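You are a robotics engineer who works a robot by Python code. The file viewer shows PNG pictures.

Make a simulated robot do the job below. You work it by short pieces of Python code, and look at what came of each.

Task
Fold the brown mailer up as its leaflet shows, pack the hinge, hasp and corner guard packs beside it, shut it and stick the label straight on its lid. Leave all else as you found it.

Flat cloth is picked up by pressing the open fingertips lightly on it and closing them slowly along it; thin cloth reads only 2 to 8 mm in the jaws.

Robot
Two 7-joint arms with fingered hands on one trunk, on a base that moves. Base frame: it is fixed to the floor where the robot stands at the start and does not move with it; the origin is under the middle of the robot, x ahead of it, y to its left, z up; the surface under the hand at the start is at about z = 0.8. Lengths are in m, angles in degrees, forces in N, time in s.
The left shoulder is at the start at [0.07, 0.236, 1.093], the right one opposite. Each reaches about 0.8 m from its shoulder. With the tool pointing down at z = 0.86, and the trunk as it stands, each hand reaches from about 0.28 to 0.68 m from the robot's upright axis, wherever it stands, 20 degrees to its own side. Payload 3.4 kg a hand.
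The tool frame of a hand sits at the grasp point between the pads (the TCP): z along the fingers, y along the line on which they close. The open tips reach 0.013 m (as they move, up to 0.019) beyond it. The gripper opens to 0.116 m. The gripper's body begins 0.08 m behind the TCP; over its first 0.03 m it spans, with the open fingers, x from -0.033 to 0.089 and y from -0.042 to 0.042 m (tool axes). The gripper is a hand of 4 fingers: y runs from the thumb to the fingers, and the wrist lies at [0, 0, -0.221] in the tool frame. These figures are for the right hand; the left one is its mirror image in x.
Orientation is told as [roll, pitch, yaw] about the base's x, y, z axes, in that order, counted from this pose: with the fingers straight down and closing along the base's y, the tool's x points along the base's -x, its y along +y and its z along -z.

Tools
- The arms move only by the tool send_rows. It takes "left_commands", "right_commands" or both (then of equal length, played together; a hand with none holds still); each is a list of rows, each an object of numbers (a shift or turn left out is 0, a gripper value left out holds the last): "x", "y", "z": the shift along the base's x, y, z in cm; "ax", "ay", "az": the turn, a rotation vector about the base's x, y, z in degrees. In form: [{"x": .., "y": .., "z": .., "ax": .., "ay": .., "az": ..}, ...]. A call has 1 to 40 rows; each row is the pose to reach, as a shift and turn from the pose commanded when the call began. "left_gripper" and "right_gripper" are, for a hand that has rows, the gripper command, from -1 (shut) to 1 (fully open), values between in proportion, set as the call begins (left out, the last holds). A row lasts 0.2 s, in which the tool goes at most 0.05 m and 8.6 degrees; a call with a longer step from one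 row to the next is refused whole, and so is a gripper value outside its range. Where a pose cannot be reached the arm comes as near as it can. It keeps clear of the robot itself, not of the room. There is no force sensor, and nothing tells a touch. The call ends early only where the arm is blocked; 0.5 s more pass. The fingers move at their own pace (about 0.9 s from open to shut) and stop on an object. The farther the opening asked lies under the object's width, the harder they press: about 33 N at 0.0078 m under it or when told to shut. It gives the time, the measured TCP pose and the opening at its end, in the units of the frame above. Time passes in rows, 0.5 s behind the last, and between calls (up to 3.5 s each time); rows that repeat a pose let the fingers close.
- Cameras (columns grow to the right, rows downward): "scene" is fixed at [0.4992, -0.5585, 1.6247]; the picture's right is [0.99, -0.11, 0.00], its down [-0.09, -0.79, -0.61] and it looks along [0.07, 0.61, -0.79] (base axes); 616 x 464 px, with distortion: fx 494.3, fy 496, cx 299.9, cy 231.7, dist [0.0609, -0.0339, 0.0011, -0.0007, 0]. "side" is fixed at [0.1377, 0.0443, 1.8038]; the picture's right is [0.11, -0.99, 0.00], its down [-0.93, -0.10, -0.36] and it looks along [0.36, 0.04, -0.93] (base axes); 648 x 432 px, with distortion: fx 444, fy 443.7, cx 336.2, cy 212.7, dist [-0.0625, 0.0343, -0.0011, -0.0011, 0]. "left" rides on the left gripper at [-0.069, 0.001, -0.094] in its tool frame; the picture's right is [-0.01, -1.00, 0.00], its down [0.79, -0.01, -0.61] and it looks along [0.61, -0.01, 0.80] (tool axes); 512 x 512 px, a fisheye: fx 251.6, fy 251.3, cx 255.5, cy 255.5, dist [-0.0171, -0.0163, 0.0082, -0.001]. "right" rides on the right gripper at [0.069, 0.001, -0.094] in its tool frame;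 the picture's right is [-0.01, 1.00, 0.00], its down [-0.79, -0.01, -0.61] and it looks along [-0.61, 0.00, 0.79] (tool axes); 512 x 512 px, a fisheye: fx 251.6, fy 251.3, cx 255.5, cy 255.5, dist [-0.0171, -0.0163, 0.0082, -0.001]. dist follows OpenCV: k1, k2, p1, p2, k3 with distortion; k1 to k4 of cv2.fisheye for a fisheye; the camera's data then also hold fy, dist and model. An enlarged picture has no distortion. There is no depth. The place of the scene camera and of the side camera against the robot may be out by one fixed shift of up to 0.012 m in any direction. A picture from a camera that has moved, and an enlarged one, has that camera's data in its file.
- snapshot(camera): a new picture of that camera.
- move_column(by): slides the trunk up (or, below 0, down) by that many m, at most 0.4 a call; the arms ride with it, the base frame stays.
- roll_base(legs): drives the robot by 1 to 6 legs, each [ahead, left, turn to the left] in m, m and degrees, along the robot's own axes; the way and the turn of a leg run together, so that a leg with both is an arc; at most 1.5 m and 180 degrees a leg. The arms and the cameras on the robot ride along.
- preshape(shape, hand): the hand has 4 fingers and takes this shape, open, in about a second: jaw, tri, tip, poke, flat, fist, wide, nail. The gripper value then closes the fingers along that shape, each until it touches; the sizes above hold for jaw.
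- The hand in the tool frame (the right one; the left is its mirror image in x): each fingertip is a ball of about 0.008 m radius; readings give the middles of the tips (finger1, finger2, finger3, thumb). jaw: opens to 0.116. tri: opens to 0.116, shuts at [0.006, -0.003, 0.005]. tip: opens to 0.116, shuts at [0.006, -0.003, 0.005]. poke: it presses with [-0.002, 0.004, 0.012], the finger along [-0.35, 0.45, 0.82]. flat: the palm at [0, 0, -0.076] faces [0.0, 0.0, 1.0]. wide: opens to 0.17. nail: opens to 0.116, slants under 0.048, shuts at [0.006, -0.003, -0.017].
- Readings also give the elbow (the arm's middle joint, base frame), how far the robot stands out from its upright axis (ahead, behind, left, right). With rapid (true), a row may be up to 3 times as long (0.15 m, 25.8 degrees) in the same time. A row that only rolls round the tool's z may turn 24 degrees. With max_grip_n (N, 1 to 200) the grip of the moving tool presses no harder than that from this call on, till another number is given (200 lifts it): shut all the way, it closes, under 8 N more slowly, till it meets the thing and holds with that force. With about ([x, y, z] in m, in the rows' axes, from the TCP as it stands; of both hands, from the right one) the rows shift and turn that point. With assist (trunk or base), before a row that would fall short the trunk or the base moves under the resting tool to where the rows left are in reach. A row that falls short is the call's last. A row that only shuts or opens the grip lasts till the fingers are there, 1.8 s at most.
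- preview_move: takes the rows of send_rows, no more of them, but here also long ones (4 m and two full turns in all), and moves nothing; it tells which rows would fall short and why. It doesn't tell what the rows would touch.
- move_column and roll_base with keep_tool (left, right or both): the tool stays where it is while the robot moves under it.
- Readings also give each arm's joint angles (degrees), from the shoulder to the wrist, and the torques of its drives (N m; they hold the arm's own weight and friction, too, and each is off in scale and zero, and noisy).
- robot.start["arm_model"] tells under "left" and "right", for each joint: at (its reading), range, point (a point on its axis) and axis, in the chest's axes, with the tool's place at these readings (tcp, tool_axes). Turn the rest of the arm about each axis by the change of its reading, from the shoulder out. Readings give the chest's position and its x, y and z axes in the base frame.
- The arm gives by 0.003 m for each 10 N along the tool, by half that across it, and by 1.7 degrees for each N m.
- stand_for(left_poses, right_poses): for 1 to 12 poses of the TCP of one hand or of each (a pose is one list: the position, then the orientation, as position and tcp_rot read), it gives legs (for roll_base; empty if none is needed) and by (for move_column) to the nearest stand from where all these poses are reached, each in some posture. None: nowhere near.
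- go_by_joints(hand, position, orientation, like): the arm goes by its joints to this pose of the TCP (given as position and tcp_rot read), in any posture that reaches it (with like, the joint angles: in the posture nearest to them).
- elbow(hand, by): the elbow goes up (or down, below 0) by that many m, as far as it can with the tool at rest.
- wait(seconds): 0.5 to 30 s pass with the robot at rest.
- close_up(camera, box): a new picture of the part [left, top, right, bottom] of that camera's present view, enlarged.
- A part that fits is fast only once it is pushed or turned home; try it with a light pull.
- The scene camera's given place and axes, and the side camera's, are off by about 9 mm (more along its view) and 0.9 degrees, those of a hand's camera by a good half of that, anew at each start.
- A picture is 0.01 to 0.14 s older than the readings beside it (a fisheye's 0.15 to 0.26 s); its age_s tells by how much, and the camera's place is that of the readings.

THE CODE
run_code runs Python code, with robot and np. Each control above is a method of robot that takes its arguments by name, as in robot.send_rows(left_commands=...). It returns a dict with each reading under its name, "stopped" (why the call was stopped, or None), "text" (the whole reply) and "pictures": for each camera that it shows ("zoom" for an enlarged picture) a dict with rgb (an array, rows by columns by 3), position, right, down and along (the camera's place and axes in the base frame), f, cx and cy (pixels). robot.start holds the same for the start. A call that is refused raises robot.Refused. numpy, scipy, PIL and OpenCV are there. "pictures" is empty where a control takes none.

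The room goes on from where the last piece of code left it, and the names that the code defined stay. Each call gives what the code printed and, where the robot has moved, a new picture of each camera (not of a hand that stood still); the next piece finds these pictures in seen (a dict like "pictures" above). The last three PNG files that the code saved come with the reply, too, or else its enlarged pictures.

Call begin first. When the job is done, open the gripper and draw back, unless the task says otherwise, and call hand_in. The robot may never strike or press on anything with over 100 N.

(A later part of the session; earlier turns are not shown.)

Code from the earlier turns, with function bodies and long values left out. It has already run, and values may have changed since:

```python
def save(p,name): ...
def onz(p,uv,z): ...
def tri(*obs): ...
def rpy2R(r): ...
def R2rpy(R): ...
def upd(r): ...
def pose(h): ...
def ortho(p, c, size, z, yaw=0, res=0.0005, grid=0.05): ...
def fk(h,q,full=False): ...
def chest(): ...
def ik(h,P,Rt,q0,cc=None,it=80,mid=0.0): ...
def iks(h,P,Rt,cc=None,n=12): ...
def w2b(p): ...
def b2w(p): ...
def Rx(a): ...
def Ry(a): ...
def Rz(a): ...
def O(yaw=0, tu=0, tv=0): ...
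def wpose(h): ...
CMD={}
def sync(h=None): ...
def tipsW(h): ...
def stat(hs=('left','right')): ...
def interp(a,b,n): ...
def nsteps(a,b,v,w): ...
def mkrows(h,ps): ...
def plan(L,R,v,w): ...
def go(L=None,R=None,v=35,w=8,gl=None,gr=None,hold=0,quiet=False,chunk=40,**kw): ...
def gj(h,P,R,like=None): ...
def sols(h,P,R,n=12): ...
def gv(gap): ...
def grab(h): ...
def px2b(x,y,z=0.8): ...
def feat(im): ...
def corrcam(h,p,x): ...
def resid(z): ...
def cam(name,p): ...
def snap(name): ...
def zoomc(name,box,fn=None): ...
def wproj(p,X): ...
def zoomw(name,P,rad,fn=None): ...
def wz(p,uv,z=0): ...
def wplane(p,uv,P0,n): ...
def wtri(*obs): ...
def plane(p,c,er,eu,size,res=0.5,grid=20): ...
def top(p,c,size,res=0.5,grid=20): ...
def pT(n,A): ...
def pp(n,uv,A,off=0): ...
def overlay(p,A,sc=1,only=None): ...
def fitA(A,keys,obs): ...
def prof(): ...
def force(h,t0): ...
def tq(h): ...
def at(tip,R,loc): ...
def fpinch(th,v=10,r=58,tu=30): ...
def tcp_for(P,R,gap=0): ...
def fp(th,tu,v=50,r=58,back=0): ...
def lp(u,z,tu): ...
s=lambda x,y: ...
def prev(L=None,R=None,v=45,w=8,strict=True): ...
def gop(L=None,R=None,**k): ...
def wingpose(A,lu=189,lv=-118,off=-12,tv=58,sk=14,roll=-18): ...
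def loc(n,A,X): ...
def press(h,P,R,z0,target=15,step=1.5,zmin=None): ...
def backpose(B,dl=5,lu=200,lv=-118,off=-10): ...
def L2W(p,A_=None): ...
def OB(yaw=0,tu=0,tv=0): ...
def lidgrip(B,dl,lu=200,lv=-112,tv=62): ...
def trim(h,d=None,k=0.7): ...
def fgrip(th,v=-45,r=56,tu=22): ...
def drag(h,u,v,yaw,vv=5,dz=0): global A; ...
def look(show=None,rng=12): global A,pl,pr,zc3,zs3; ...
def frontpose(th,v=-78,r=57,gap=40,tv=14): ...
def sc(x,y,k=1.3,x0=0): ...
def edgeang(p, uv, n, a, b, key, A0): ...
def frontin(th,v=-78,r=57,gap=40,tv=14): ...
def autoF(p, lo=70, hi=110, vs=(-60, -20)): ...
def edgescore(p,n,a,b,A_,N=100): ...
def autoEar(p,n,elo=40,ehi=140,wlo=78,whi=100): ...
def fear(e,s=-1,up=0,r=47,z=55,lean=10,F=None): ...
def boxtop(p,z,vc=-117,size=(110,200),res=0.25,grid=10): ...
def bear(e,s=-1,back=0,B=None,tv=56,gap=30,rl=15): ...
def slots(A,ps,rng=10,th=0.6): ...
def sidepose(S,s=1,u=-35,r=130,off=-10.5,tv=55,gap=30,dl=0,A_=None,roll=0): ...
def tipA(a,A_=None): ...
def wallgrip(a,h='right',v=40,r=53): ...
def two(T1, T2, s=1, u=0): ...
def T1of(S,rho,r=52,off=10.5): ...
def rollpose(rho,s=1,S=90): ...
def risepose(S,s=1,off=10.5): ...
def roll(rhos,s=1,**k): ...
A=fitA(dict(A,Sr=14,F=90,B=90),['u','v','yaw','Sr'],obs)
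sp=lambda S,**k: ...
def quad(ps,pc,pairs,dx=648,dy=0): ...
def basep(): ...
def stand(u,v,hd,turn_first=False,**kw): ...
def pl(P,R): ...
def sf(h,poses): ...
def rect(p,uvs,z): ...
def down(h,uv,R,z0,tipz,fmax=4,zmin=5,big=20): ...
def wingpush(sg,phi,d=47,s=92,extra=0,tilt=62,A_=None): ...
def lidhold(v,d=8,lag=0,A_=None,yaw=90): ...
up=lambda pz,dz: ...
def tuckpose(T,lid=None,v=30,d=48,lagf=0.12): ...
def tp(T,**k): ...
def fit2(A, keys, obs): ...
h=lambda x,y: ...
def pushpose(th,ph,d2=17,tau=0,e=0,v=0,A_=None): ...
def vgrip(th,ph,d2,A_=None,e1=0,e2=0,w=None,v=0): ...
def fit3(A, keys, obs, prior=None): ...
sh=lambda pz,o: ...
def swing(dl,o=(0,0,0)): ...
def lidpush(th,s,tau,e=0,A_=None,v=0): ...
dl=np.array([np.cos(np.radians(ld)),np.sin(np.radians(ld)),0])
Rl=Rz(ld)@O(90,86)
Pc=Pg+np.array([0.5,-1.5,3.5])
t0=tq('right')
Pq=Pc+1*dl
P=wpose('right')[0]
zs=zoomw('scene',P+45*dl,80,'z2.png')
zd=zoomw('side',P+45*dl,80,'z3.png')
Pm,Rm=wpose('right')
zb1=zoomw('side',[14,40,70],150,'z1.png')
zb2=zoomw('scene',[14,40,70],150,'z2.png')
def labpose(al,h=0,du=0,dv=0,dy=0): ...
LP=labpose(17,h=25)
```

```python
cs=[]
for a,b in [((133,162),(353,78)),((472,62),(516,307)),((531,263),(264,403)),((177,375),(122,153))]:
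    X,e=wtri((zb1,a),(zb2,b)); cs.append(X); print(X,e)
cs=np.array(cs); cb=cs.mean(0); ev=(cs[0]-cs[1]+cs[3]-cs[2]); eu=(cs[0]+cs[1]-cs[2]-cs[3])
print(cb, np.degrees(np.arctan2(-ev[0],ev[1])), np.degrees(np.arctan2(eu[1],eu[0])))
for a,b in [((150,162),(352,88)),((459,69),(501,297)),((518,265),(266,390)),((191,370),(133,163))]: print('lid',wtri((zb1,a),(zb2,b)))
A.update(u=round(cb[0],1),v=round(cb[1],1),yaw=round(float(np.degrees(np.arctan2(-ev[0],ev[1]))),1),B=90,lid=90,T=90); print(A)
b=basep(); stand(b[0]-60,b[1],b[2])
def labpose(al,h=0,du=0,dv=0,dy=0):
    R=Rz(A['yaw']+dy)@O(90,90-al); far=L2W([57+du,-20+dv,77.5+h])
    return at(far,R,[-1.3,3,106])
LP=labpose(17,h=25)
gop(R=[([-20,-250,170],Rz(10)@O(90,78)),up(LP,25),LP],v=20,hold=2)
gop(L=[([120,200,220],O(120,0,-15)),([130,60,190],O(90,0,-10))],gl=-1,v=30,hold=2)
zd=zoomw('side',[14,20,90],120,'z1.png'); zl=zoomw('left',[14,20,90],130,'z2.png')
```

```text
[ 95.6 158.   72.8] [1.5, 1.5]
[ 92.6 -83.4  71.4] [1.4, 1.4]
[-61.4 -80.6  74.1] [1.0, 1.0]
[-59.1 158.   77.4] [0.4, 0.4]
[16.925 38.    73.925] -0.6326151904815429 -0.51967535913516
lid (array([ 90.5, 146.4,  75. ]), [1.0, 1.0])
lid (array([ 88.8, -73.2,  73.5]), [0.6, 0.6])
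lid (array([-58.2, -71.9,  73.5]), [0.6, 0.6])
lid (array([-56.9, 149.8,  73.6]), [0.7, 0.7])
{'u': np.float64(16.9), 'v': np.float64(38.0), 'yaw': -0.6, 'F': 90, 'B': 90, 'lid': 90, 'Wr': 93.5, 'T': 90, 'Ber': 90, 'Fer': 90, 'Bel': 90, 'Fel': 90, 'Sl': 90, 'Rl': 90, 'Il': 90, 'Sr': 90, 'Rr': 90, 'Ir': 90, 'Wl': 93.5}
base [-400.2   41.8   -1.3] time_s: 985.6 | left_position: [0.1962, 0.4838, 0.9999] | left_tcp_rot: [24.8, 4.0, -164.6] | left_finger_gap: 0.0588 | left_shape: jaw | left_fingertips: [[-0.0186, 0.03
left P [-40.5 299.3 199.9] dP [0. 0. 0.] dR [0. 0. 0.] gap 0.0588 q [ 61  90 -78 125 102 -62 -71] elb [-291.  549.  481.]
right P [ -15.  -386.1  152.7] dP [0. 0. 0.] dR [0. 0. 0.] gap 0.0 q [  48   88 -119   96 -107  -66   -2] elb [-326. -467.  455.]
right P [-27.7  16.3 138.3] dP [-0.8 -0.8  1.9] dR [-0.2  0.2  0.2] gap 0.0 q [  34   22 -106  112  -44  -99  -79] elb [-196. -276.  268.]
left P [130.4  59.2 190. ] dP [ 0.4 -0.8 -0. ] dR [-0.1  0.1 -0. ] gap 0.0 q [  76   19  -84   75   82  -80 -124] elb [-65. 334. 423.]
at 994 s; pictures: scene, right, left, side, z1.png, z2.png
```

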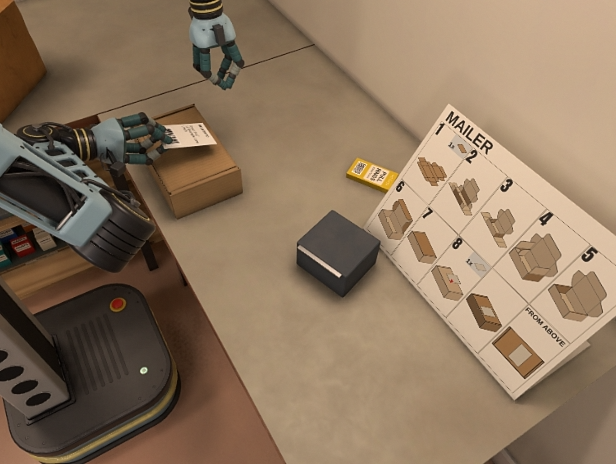

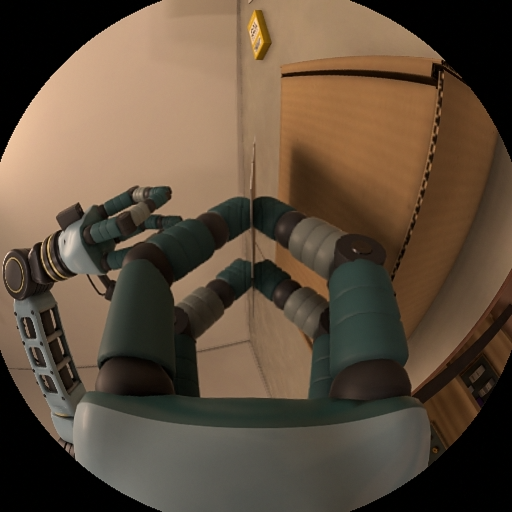

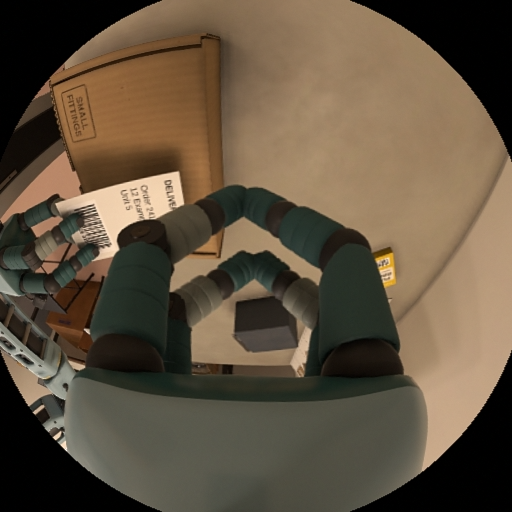

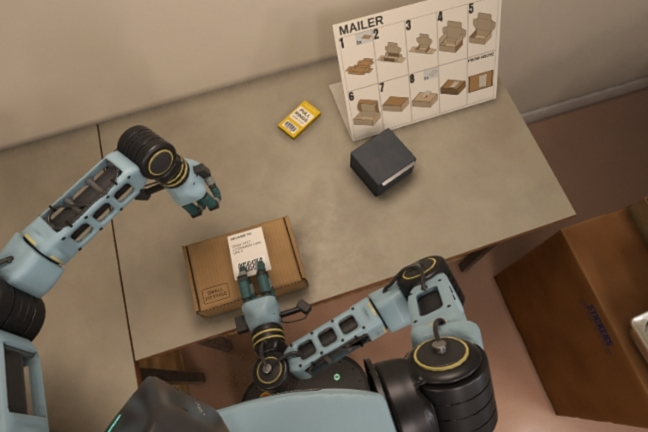

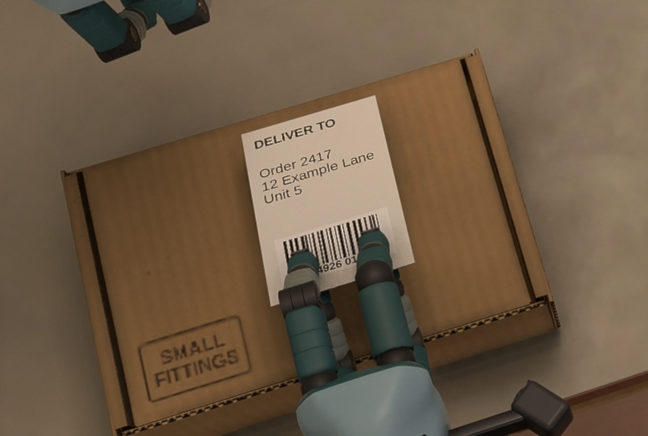

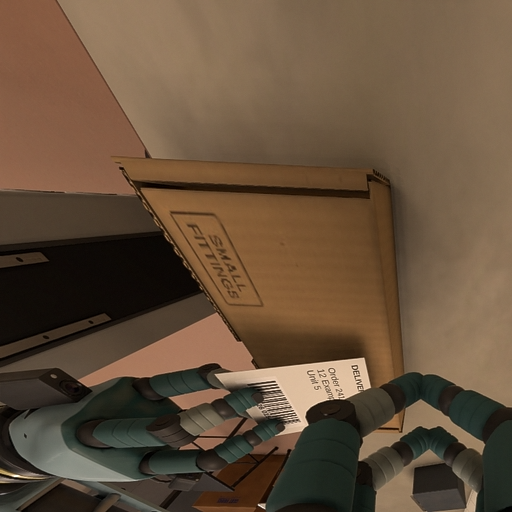

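```python
zs=zoomw('scene',[5,20,100],110,'z2.png')
zr=zoomc('right',[200,100,460,360],'z1.png')
```

```text
at 994 s; pictures: z2.png, z1.png
```

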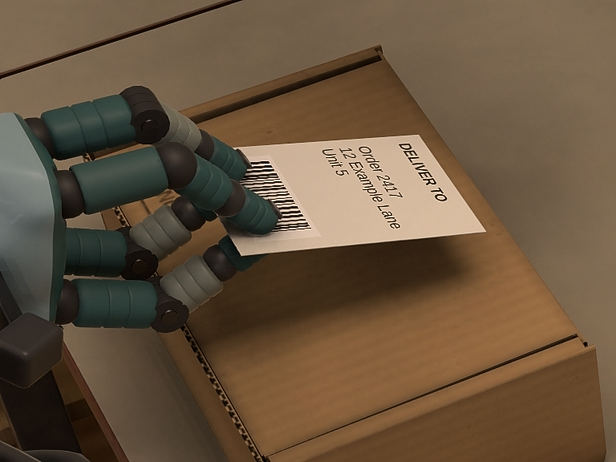

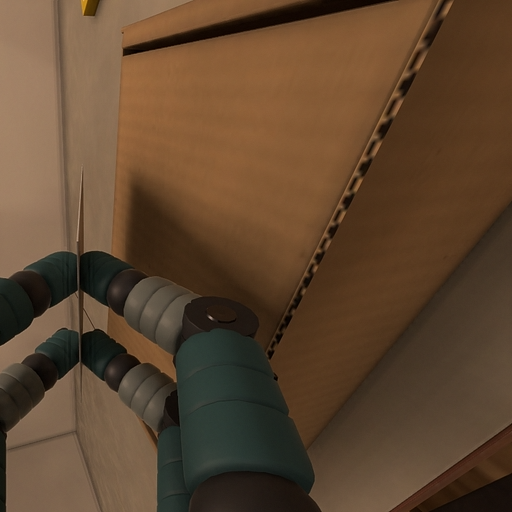

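```python
Q={}
for k,a,b in [('FL',(242,133),(418,134)),('FR',(376,96),(486,232)),('NR',(414,263),(241,256)),('lidBL',(81,173),(379,57)),('lidBR',(460,59),(577,335))]:
    X,e=wtri((zd,a),(zs,b)); Q[k]=X; print(k,X,e,loc('base',A,X))
ang=lambda a,b:np.degrees(np.arctan2(-(a-b)[0],(a-b)[1]))
print('label far edge',ang(Q['FL'],Q['FR']),'lid back edge',ang(Q['lidBL'],Q['lidBR']),'label side',np.degrees(np.arctan2((Q['FR']-Q['NR'])[1],(Q['FR']-Q['NR'])[0])))
X,e=wtri((zr,(220,317)),(zs,(170,317))); print('knuckle',X,e,loc('base',A,X))
print(loc('base',A,tipsW('right')))
```

```text
FL [ 72.9  52.1 103.9] [0.8, 0.8] [ 55.8  14.7 103.9]
FR [ 71.5 -23.  102.5] [1.3, 1.3] [ 55.2 -60.4 102.5]
NR [-36.3 -19.9 136.7] [1.0, 1.0] [-52.6 -58.5 136.7]
lidBL [ 90.  147.   76.2] [1.3, 1.3] [ 72.  109.8  76.2]
lidBR [ 89.2 -73.   72.1] [0.8, 0.8] [  73.5 -110.2   72.1]
label far edge -1.067973386579427 lid back edge -0.20834737080619992 label side -1.6471983295062715
knuckle [-69.5 -10.5 112.2] [1.4, 1.4] [-85.9 -49.4 112.2]
[[-42.5 -39.5 129.5]
 [-44.1  -3.7 129.4]
 [-39.8  -3.1 140.4]
 [-40.2 -41.3 140.1]]
at 994 s; pictures: none, as the robot has not moved
```

```python
kw=dict(du=1.0,dv=2.0,dy=0.6)
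gop(R=[labpose(22,h=20,**kw),labpose(22,h=2,**kw)],v=5,hold=2)
zs=zoomw('scene',[20,20,85],100,'z2.png'); zd=zoomw('side',[20,20,85],110,'z3.png')
zr=zoomc('right',[205,115,315,225],'z1.png')
```

```text
right P [-22.1  17.8 123.1] dP [ 0.3 -0.3  1.1] dR [-0.1  0.2 -0. ] gap 0.0 q [  34   23 -104  112  -38  -96  -80] elb [-197. -277.  270.]
at 997 s; pictures: scene, right, side, z2.png, z3.png, z1.png
```

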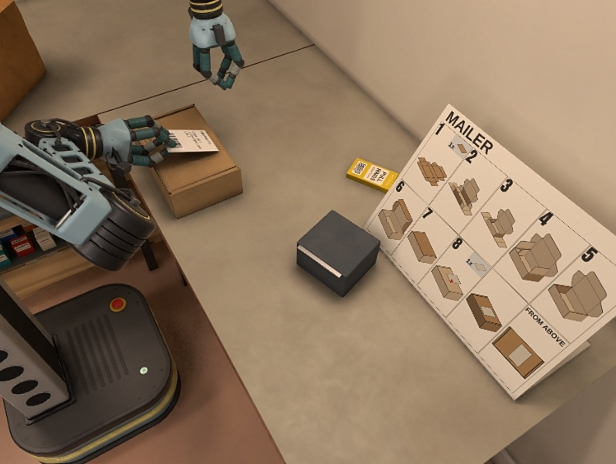

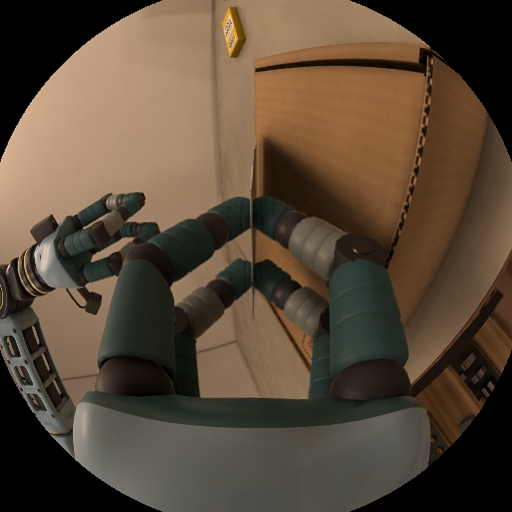

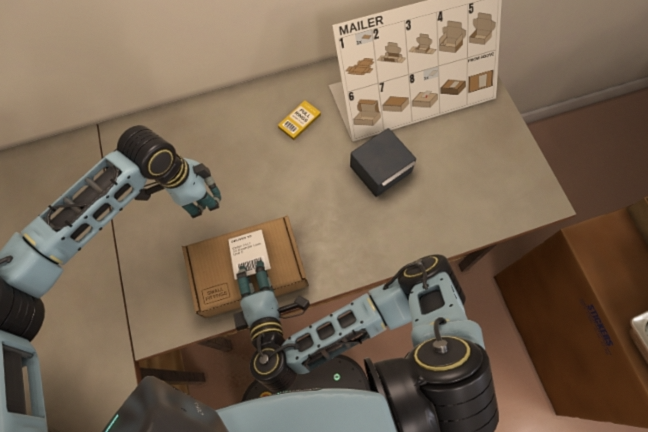

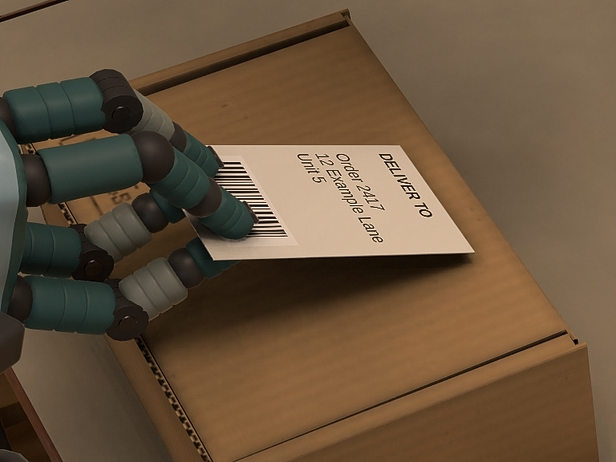

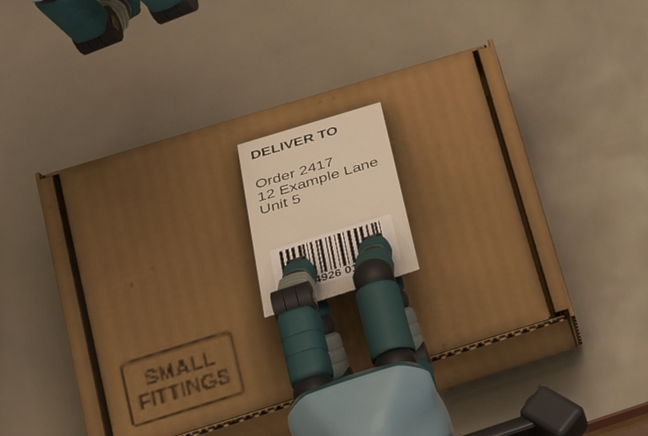

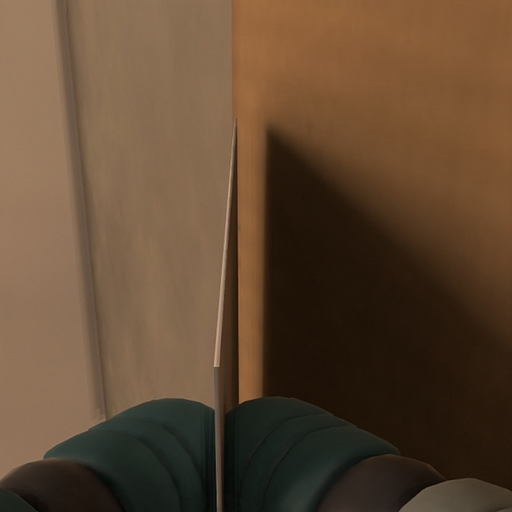

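```python
for k,a,b in [('FL',(237,144),(401,145)),('FR',(381,102),(475,253)),('NR',(419,269),(213,260)),('lidBL',(62,174),(349,22)),('lidBR',(471,51),(568,332))]:
    X,e=wtri((zd,a),(zs,b)); Q[k]=X; print(k,X,e,loc('base',A,X))
print('label far edge',ang(Q['FL'],Q['FR']),'lid back edge',ang(Q['lidBL'],Q['lidBR']),'label side',np.degrees(np.arctan2((Q['FR']-Q['NR'])[1],(Q['FR']-Q['NR'])[0])))
print('side px angles',np.degrees(np.arctan2(144-102,381-237)),np.degrees(np.arctan2(174-51,471-62)))
go(R=labpose(22,h=-2.5,**kw),v=2,hold=2)
zr=zoomc('right',[205,115,315,225],'z1.png')
zs=zoomw('scene',[20,20,85],100,'z2.png')
```

```text
FL [75.8 55.6 79.7] [1.1, 1.1] [58.7 18.2 79.7]
FR [ 74.4 -20.3  79.4] [1.0, 1.0] [ 58.1 -57.7  79.4]
NR [-30.  -18.3 124. ] [0.9, 0.9] [-46.3 -56.8 124. ]
lidBL [ 90.1 144.5  77.8] [1.8, 1.8] [ 72.1 107.3  77.8]
lidBR [ 90.1 -72.2  70.5] [1.0, 1.0] [  74.3 -109.4   70.5]
label far edge -1.0567193161609898 lid back edge -0.0 label side -1.0974860533805315
side px angles 16.26020470831196 16.737792633321725
right P [-23.3  18.5 118.4] dP [-0.8  0.4  0.9] dR [-0.1  0.2  0.1] gap 0.0 q [  34   23 -104  111  -39  -96  -79] elb [-193. -276.  267.]
at 998 s; pictures: scene, right, side, z1.png, z2.png
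```

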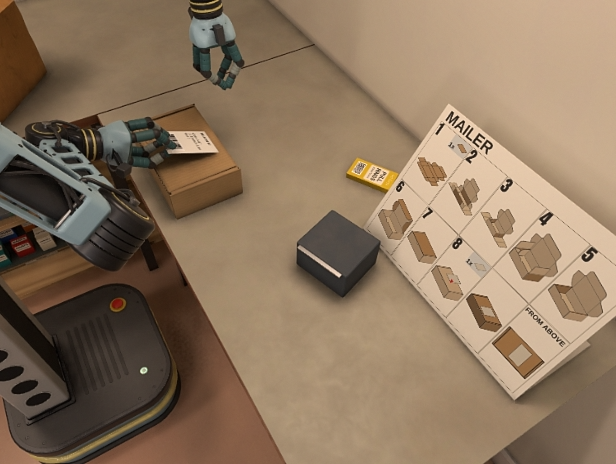

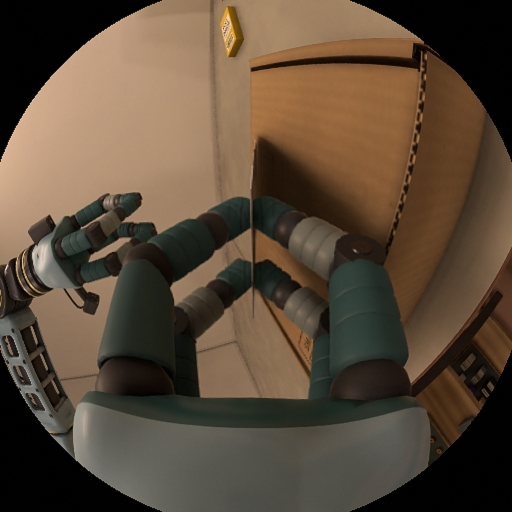

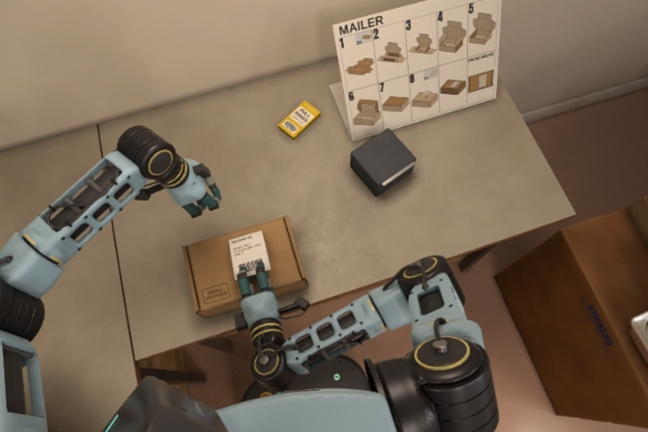

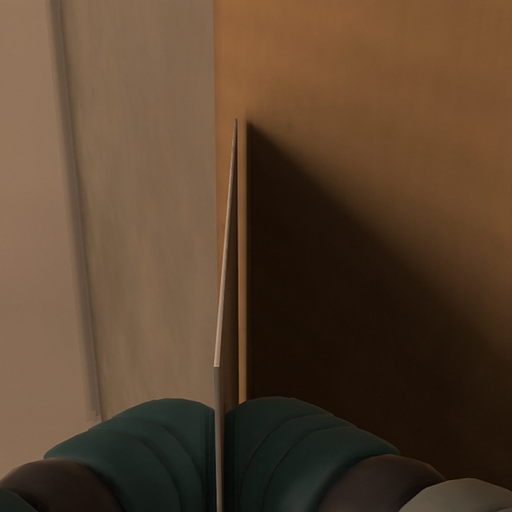

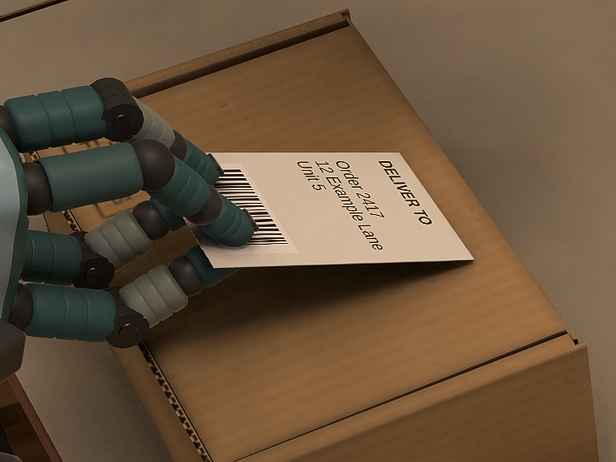

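```python
kw=dict(du=0.7,dv=2.0,dy=1.1)
go(R=labpose(22,h=-2.5,**kw),v=2,hold=1,quiet=True)
go(R=labpose(22,h=-5,**kw),v=2,hold=2)
Rh=OB(90)
gop(L=[([85,20,150],Rh),([69,18,108],Rh)],v=15,hold=2); print(tipsW('left').round(1))
zr=zoomc('right',[195,115,315,235],'z1.png')
zs=zoomw('scene',[40,20,95],90,'z2.png'); zl=zoomc('left',[130,80,370,320],'z3.png')
```

```text
right P [-23.2  17.2 115.5] dP [-0.4 -0.   0.5] dR [0.1 0.2 0. ] gap 0.0 q [  34   23 -104  111  -39  -95  -79] elb [-197. -278.  270.]
left P [ 70.   19.4 107.6] dP [ 1.   1.4 -0.4] dR [-0.1 -0.1 -0.1] gap 0.0 q [  70    9  -93   74   72  -79 -112] elb [-70. 287. 395.]
[[ 63.4  38.6 103. ]
 [ 67.7   0.8 106.1]
 [ 76.6   0.6 105.2]
 [ 73.6  37.2 104.5]]
at 1002 s; pictures: scene, left, side, z1.png, z2.png, z3.png
```

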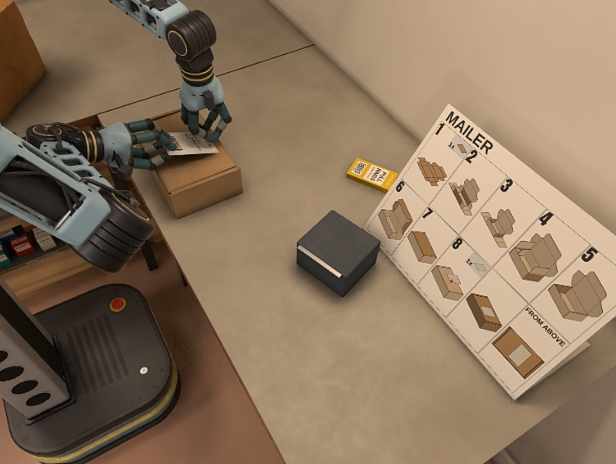

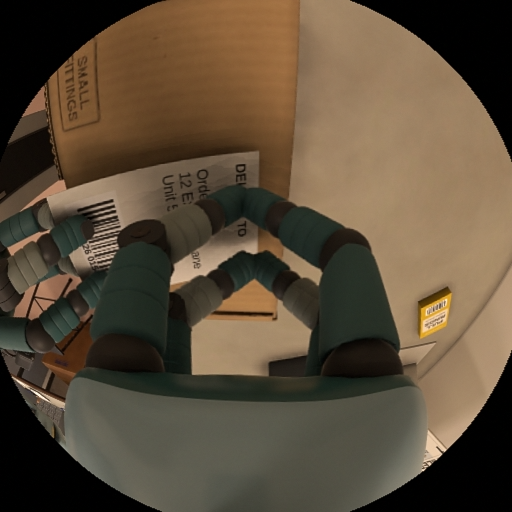

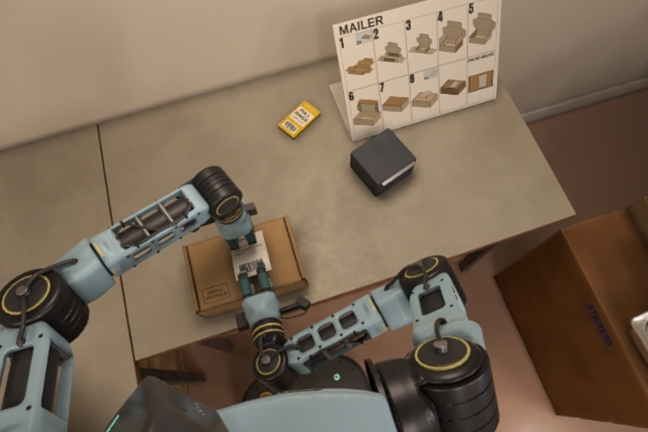

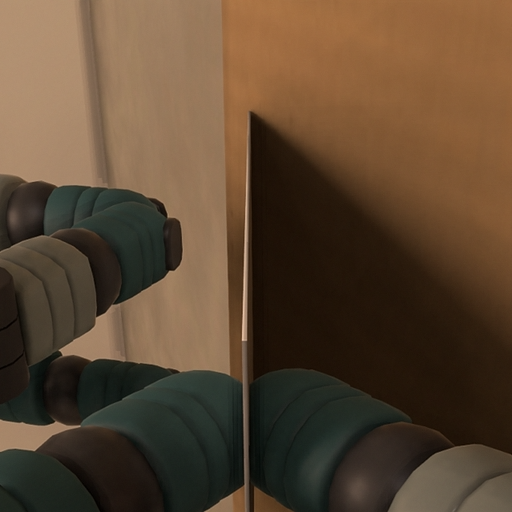

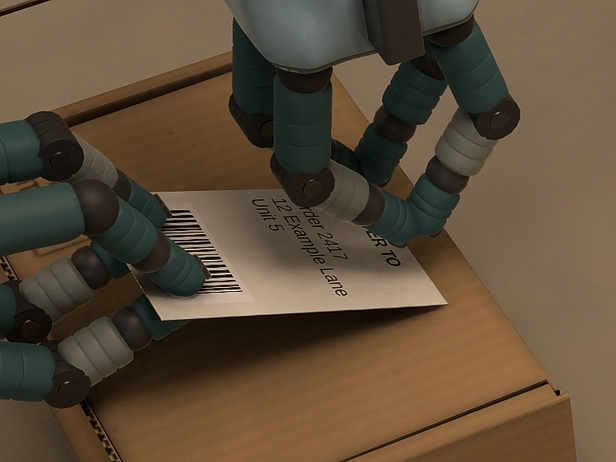

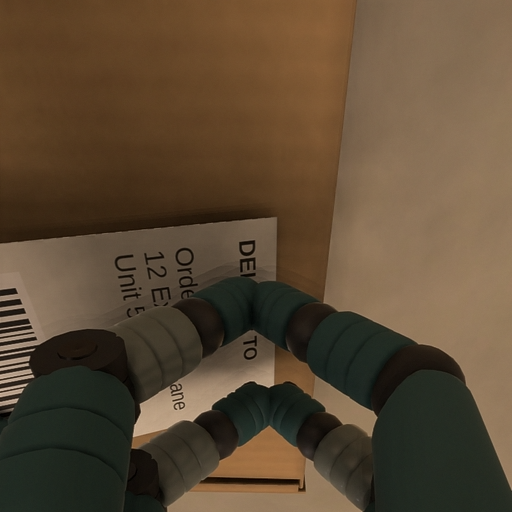

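```python
tl0=press('left',[69.5,17.5],Rh,100,target=3.8,step=1.0,zmin=88)
zr=zoomc('right',[195,115,315,235],'z1.png')
zs=zoomw('scene',[30,20,95],100,'z2.png')
```

```text
press left cmd z 94.0 f [-0.3  2.1  6.2] tips z [91.8 94.9 94.  92.1] gap 0.0
at 1006 s; pictures: scene, left, side, z1.png, z2.png
```

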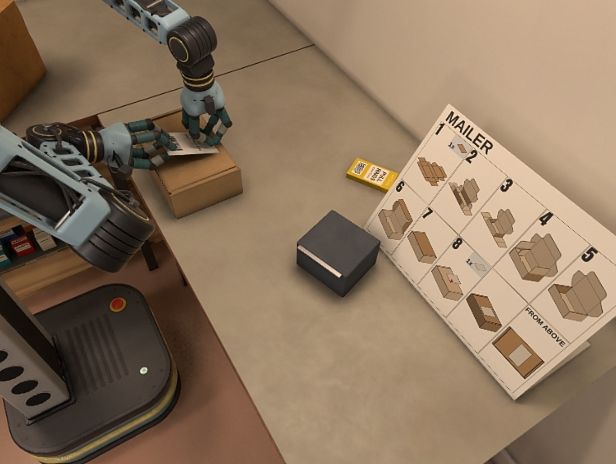

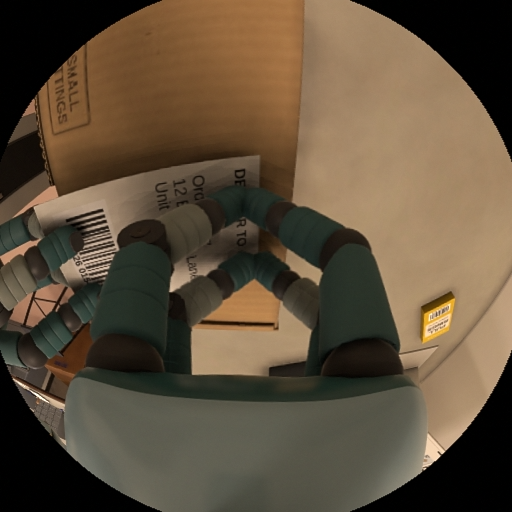

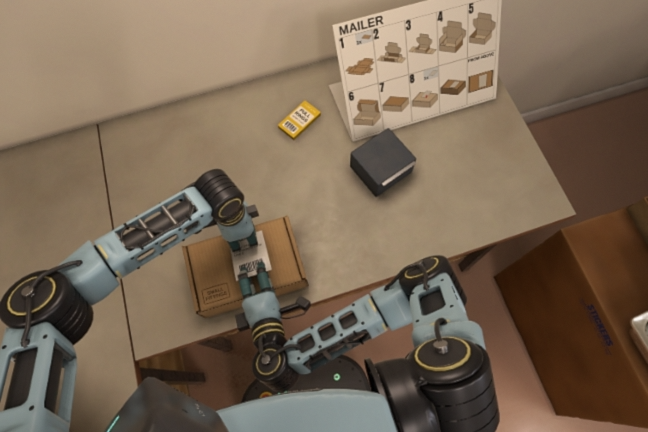

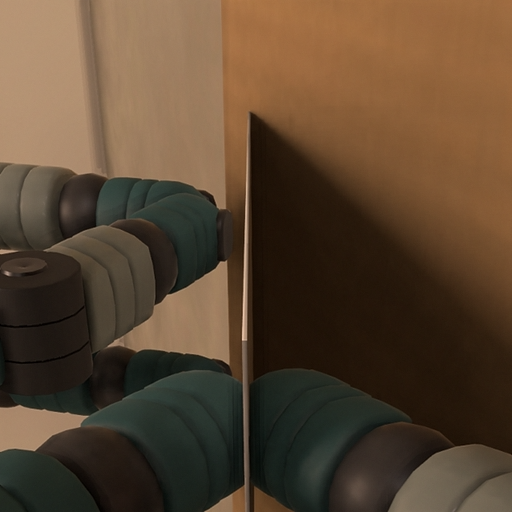

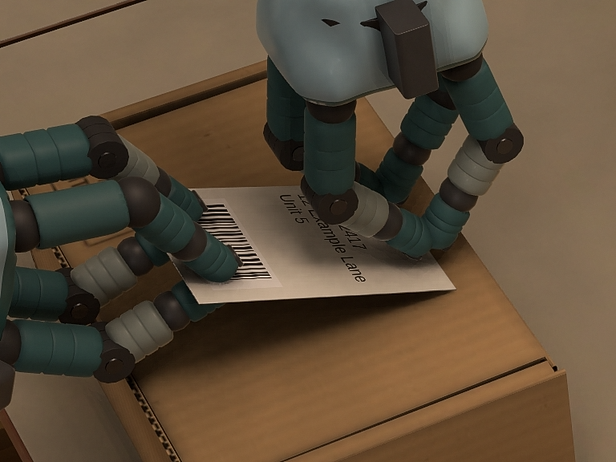

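```python
tl=tipsW('left'); piv=tl[0].copy(); P,R=CMD['left']; Qx=Rx(3.5)
go(L=(piv+Qx@(P-piv)+np.array([0,0,0.4]),Qx@R),v=2,w=2,hold=1); print(tipsW('left').round(1),force('left',tl0).round(1))
tr=tipsW('right'); low=tr[:2].mean(0); lidz=low[2]-32.3; print('low tips',low.round(1),'lid z in right frame',lidz)
Pr,Rr0=CMD['right']; dPr=wpose('right')[0]-Pr
go(R=(Pr+np.array([0,0,2.5]),Rr0),gr=gv(11),v=1,hold=4); tr=tipsW('right'); print(tr.round(1),force('left',tl0).round(1))
zr=zoomc('right',[195,115,315,235],'z1.png')
zs=zoomw('scene',[20,20,95],100,'z2.png')
```

```text
left P [69.2 17.9 95.6] dP [-0.3  0.5  2.5] dR [-0.2  0.1 -0.1] gap 0.0 q [  69    5  -94   69   71  -80 -113] elb [-69. 266. 393.]
[[62.9 37.3 93.3]
 [66.9 -0.6 93. ]
 [75.8 -0.8 92.1]
 [71.8 36.3 92.4]] [-0.1  0.6  4. ]
low tips [-21.9  17.  108.9] lid z in right frame 76.59967725030951
right P [-22.8  16.4 118.1] dP [-0.  -0.9  0.6] dR [-0.   0.2 -0.1] gap 0.0094 q [  34   23 -104  112  -39  -95  -79] elb [-196. -281.  270.]
[[-22.8  -3.2 105.5]
 [-23.3  35.6 106.6]
 [-14.   35.5 127.3]
 [-14.9  -2.7 127.3]] [0.3 0.2 3.7]
at 1009 s; pictures: scene, right, left, side, z1.png, z2.png
```

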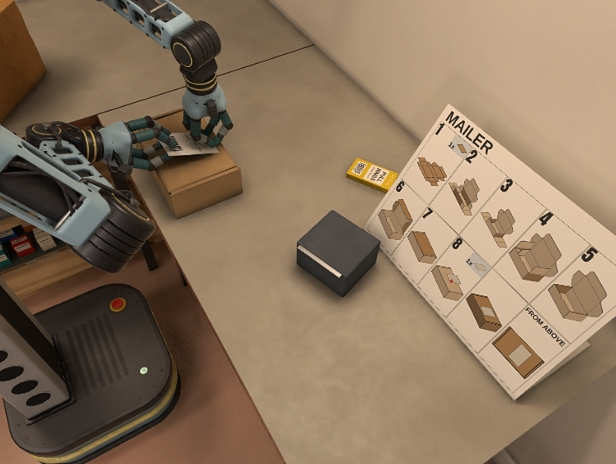

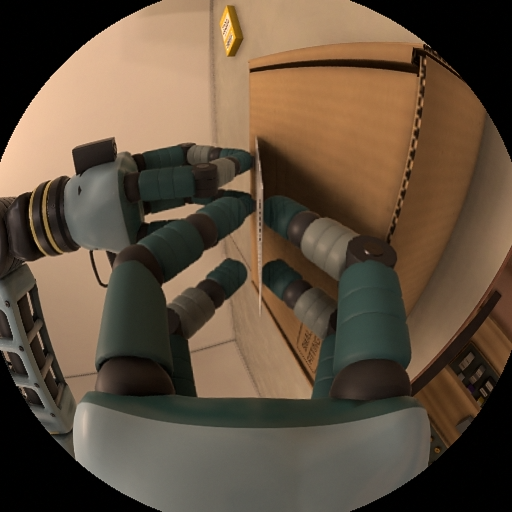

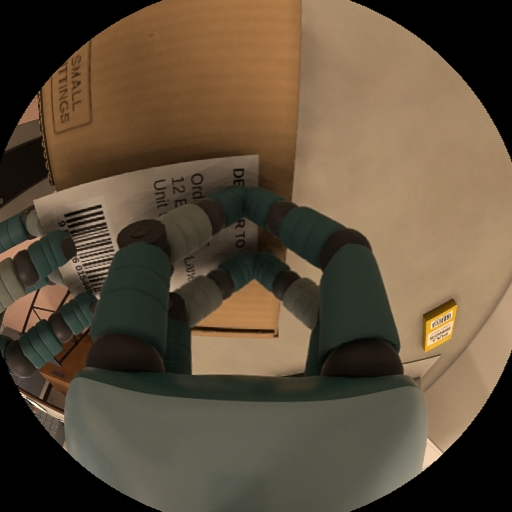

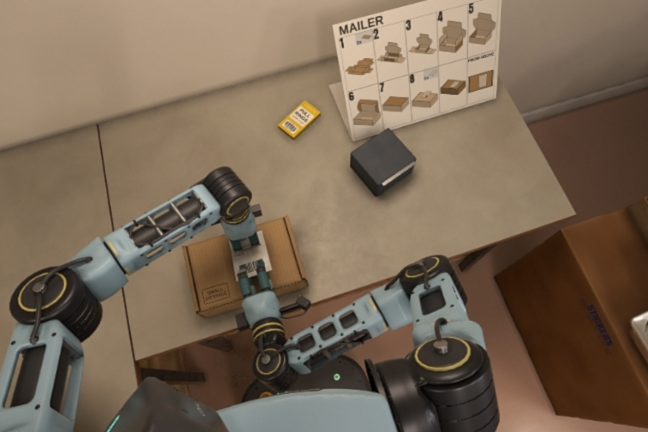

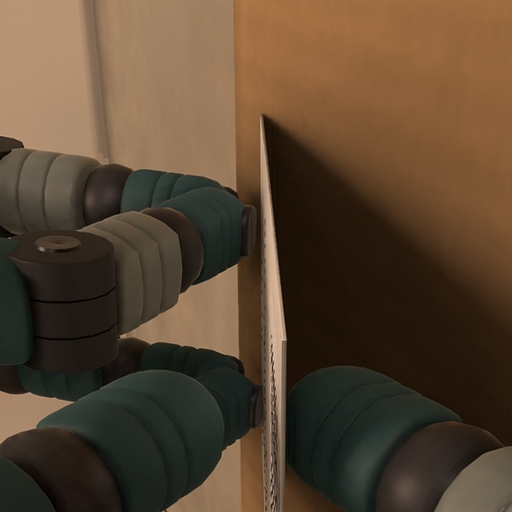

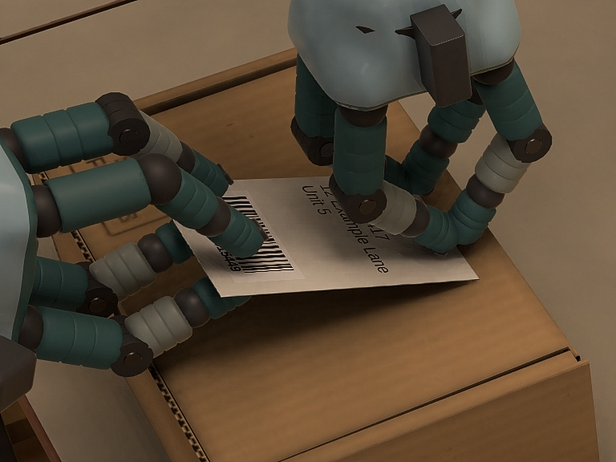

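```python
Pm,Rm=wpose('right'); lowl=((tipsW('right')[:2].mean(0)-Pm)@Rm); print(lowl)
Pr,Rr0=CMD['right']; low0=Pr+Rr0@lowl
def lowpose(du,dz,dal): return at(low0+np.array([du,0,dz]),Ry(dal)@Rr0,lowl)
PL,RL=CMD['left']
ks=np.linspace(0.125,1,8)
gop(L=[(PL+np.array([0,0,-1.5*k]),RL) for k in ks],R=[lowpose(-3.8*k,-15*k,16*k) for k in ks],v=3,w=3,hold=2)
print(tipsW('right').round(1),tipsW('left').round(1),force('left',tl0).round(1))
zr=zoomc('right',[175,105,355,285],'z1.png')
zs=zoomw('scene',[15,20,90],100,'z2.png')
```

```text
[ 0.2  11.25  4.3 ]
left P [68.5 18.8 94.1] dP [-1.   1.4  2.5] dR [-0.2 -0.  -0.1] gap 0.0 q [  69    5  -94   69   71  -80 -112] elb [-71. 269. 389.]
right P [-24.   17.5 104.1] dP [-0.8  0.3  2.1] dR [ 0.1 -0.2 -0.1] gap 0.0092 q [ 34  25 -96 116 -21 -92 -86] elb [-195. -285.  272.]
[[-27.4  -2.1  92. ]
 [-27.6  36.7  93.2]
 [-13.1  36.7 110.6]
 [-14.   -1.5 110.8]] [[62.3 38.1 91.8]
 [66.2  0.2 91.5]
 [75.1  0.1 90.6]
 [71.1 37.2 90.9]] [ 1.2 -0.   1.9]
at 1011 s; pictures: scene, right, side, z1.png, z2.png
```

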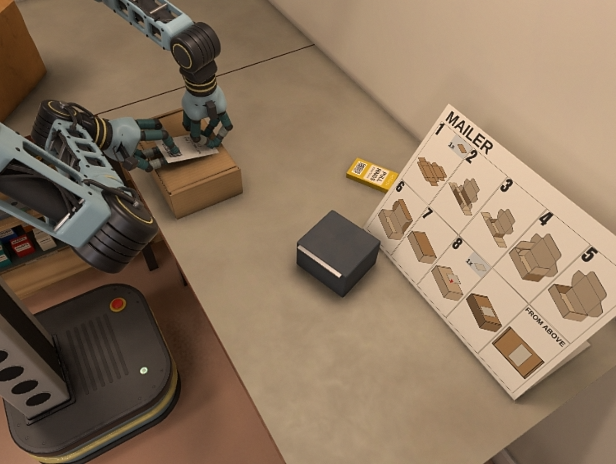

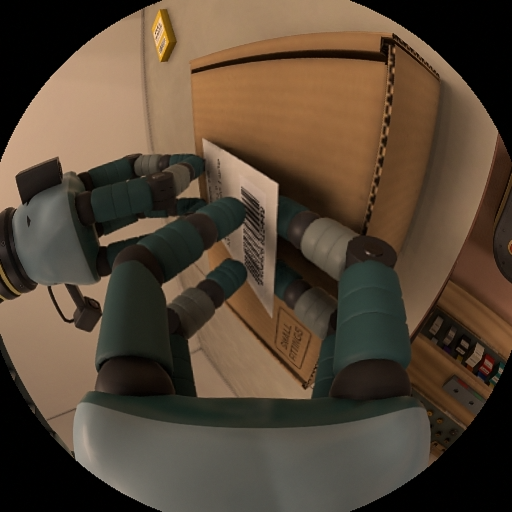

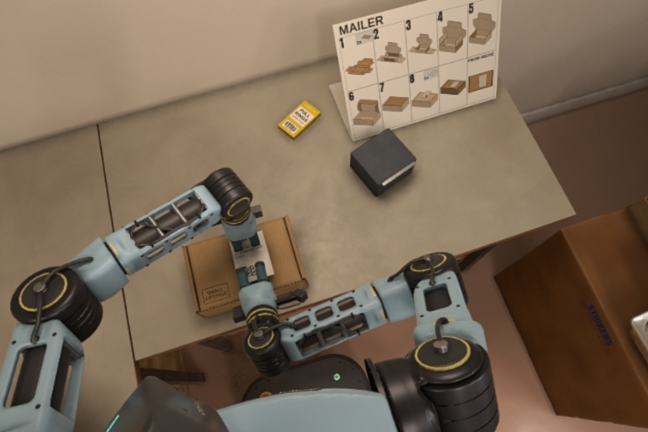

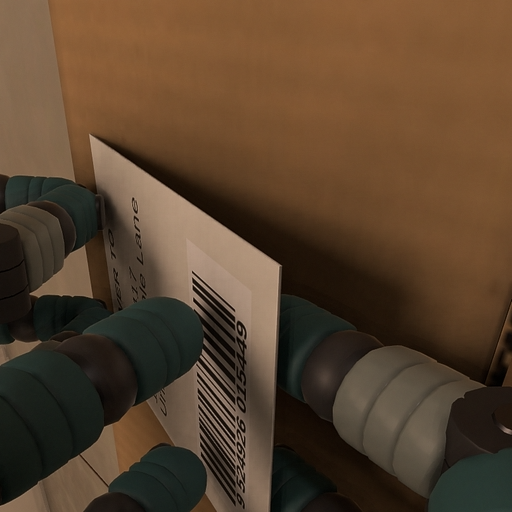

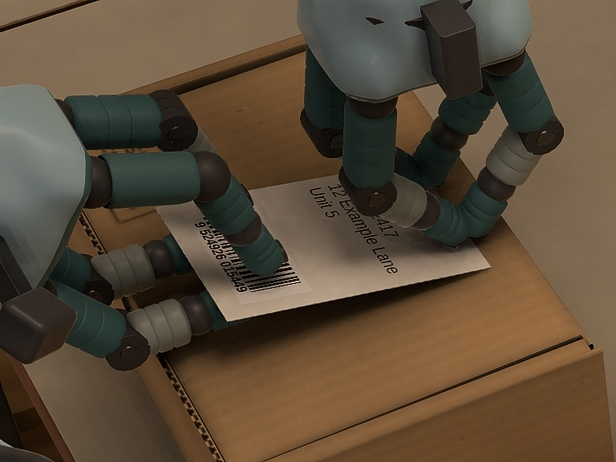

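```python
PL,RL=CMD['left']
go(L=(PL+np.array([0,0,-1.0]),RL),hold=1,quiet=True); print(force('left',tl0).round(1))
PL,RL=CMD['left']
go(L=[(PL+np.array([0,0,-0.3*k]),RL) for k in (0.33,0.66,1)],R=[lowpose(-3.8-11*k,-15-2.5*k,16) for k in (0.33,0.66,1)],v=3,hold=1,quiet=True)
print(force('left',tl0).round(1),tipsW('right').round(1))
zs=zoomw('scene',[15,20,90],100,'z1.png')
PL,RL=CMD['left']
ks=np.linspace(0.125,1,8)
go(L=[(PL+np.array([0,0,-0.7*k]),RL) for k in ks],R=[lowpose(-14.8-16*k,-17.5,16) for k in ks],v=3,hold=2,quiet=True)
print(force('left',tl0).round(1),tipsW('right').round(1))
zr=zoomc('right',[175,105,355,285],'z3.png')
zs=zoomw('scene',[15,20,90],100,'z2.png')
```

```text
[-0.   1.1  4.6]
[ 0.3 -0.2  1.6] [[-38.3  -1.3  87.3]
 [-37.8  36.9  89.8]
 [-23.9  37.5 105.9]
 [-24.8  -0.8 106.1]]
[-0.3  0.4  0.4] [[-55.2  -0.1  85.9]
 [-55.7  37.4  88.3]
 [-38.5  37.8 108.6]
 [-38.7  -0.1 107.7]]
at 1016 s; pictures: scene, right, side, z1.png, z3.png, z2.png
```

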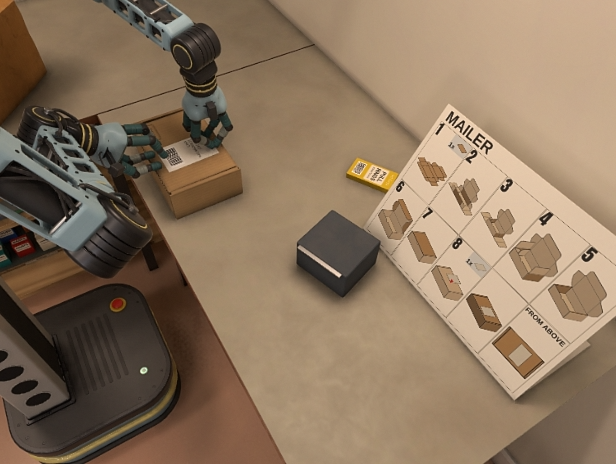

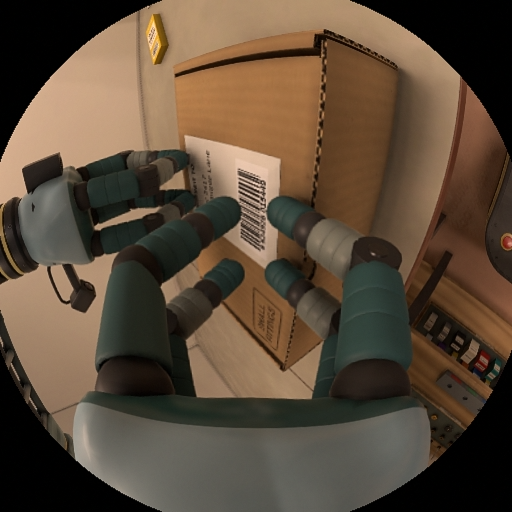

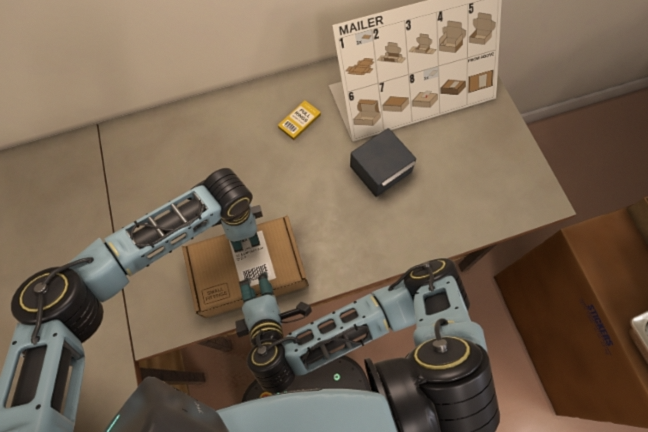

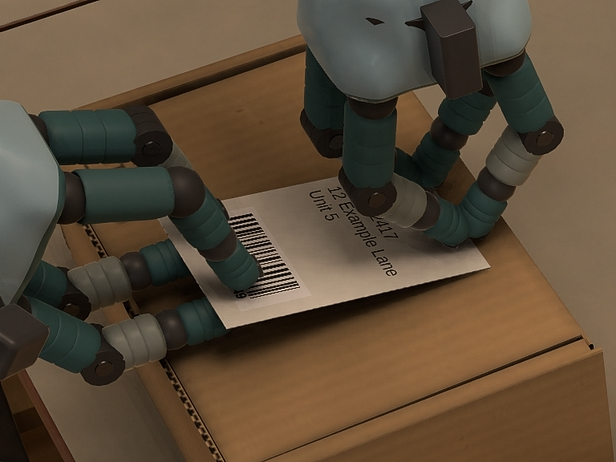

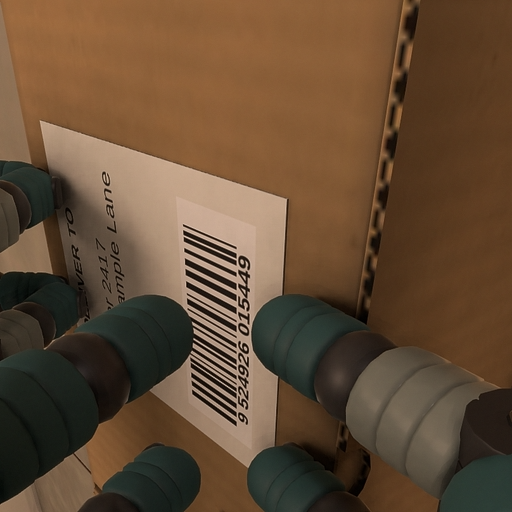

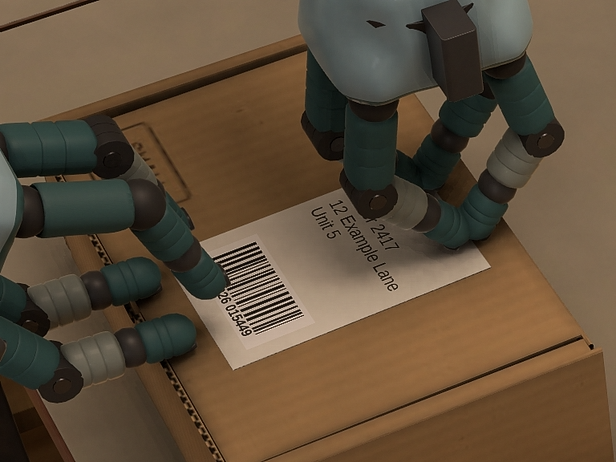

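```python
P,R=CMD['right']
gop(R=[(P+np.array([-12,0,14]),R),(P+np.array([-20,-20,50]),R)],v=8,quiet=True)
PL,RL=CMD['left']
go(L=(PL+np.array([0,0,12]),RL),v=4,quiet=True)
gop(L=[([100,60,150],Rh),([130,110,190],O(90,0,-10))],R=[([-30,-170,170],O(80,35)),([-10,-280,200],O(30,10,10))],v=25,hold=1)
zd=zoomw('side',[17,38,75],125); zs=zoomw('scene',[17,38,75],135)
def lidview(p,z=75.5,res=0.25,size=(270,190)):
    R,t=pT('base',A); return plane(p,L2W([0,0,z]),-R[:,1],R[:,0],size,res,0)
i1=lidview(zd); i2=lidview(zs); save(i1,'z1.png'); save(i2,'z2.png')
```

```text
PREVIEW(12): right hand would fall short: row 3, 4, 5, 6, 7, 8, 9 (row 3: joint 4 at its end (1 is at the shoulder); short by 0.028 m and 3.0 degrees; another posture of the arm reaches the last pose; with assist the robot looks for a place from which the rows are in reach)
Traceback (most recent call last):
  File "code207", line 6, in <module>
    gop(L=[([100,60,150],Rh),([130,110,190],O(90,0,-10))],R=[([-30,-170,170],O(80,35)),([-10,-280,200],O(30,10,10))],v=25,hold=1)
    ~~~^^^^^^^^^^^^^^^^^^^^^^^^^^^^^^^^^^^^^^^^^^^^^^^^^^^^^^^^^^^^^^^^^^^^^^^^^^^^^^^^^^^^^^^^^^^^^^^^^^^^^^^^^^^^^^^^^^^^^^^^^^
  File "code39", line 12, in gop
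    prev(L,R); return go(L,R,**k)
    ~~~~^^^^^
  File "code39", line 8, in prev
    if strict: raise RuntimeError('preview')
               ^^^^^^^^^^^^^^^^^^^^^^^^^^^^^
RuntimeError: preview
at 1019 s; pictures: scene, right, left, side
```

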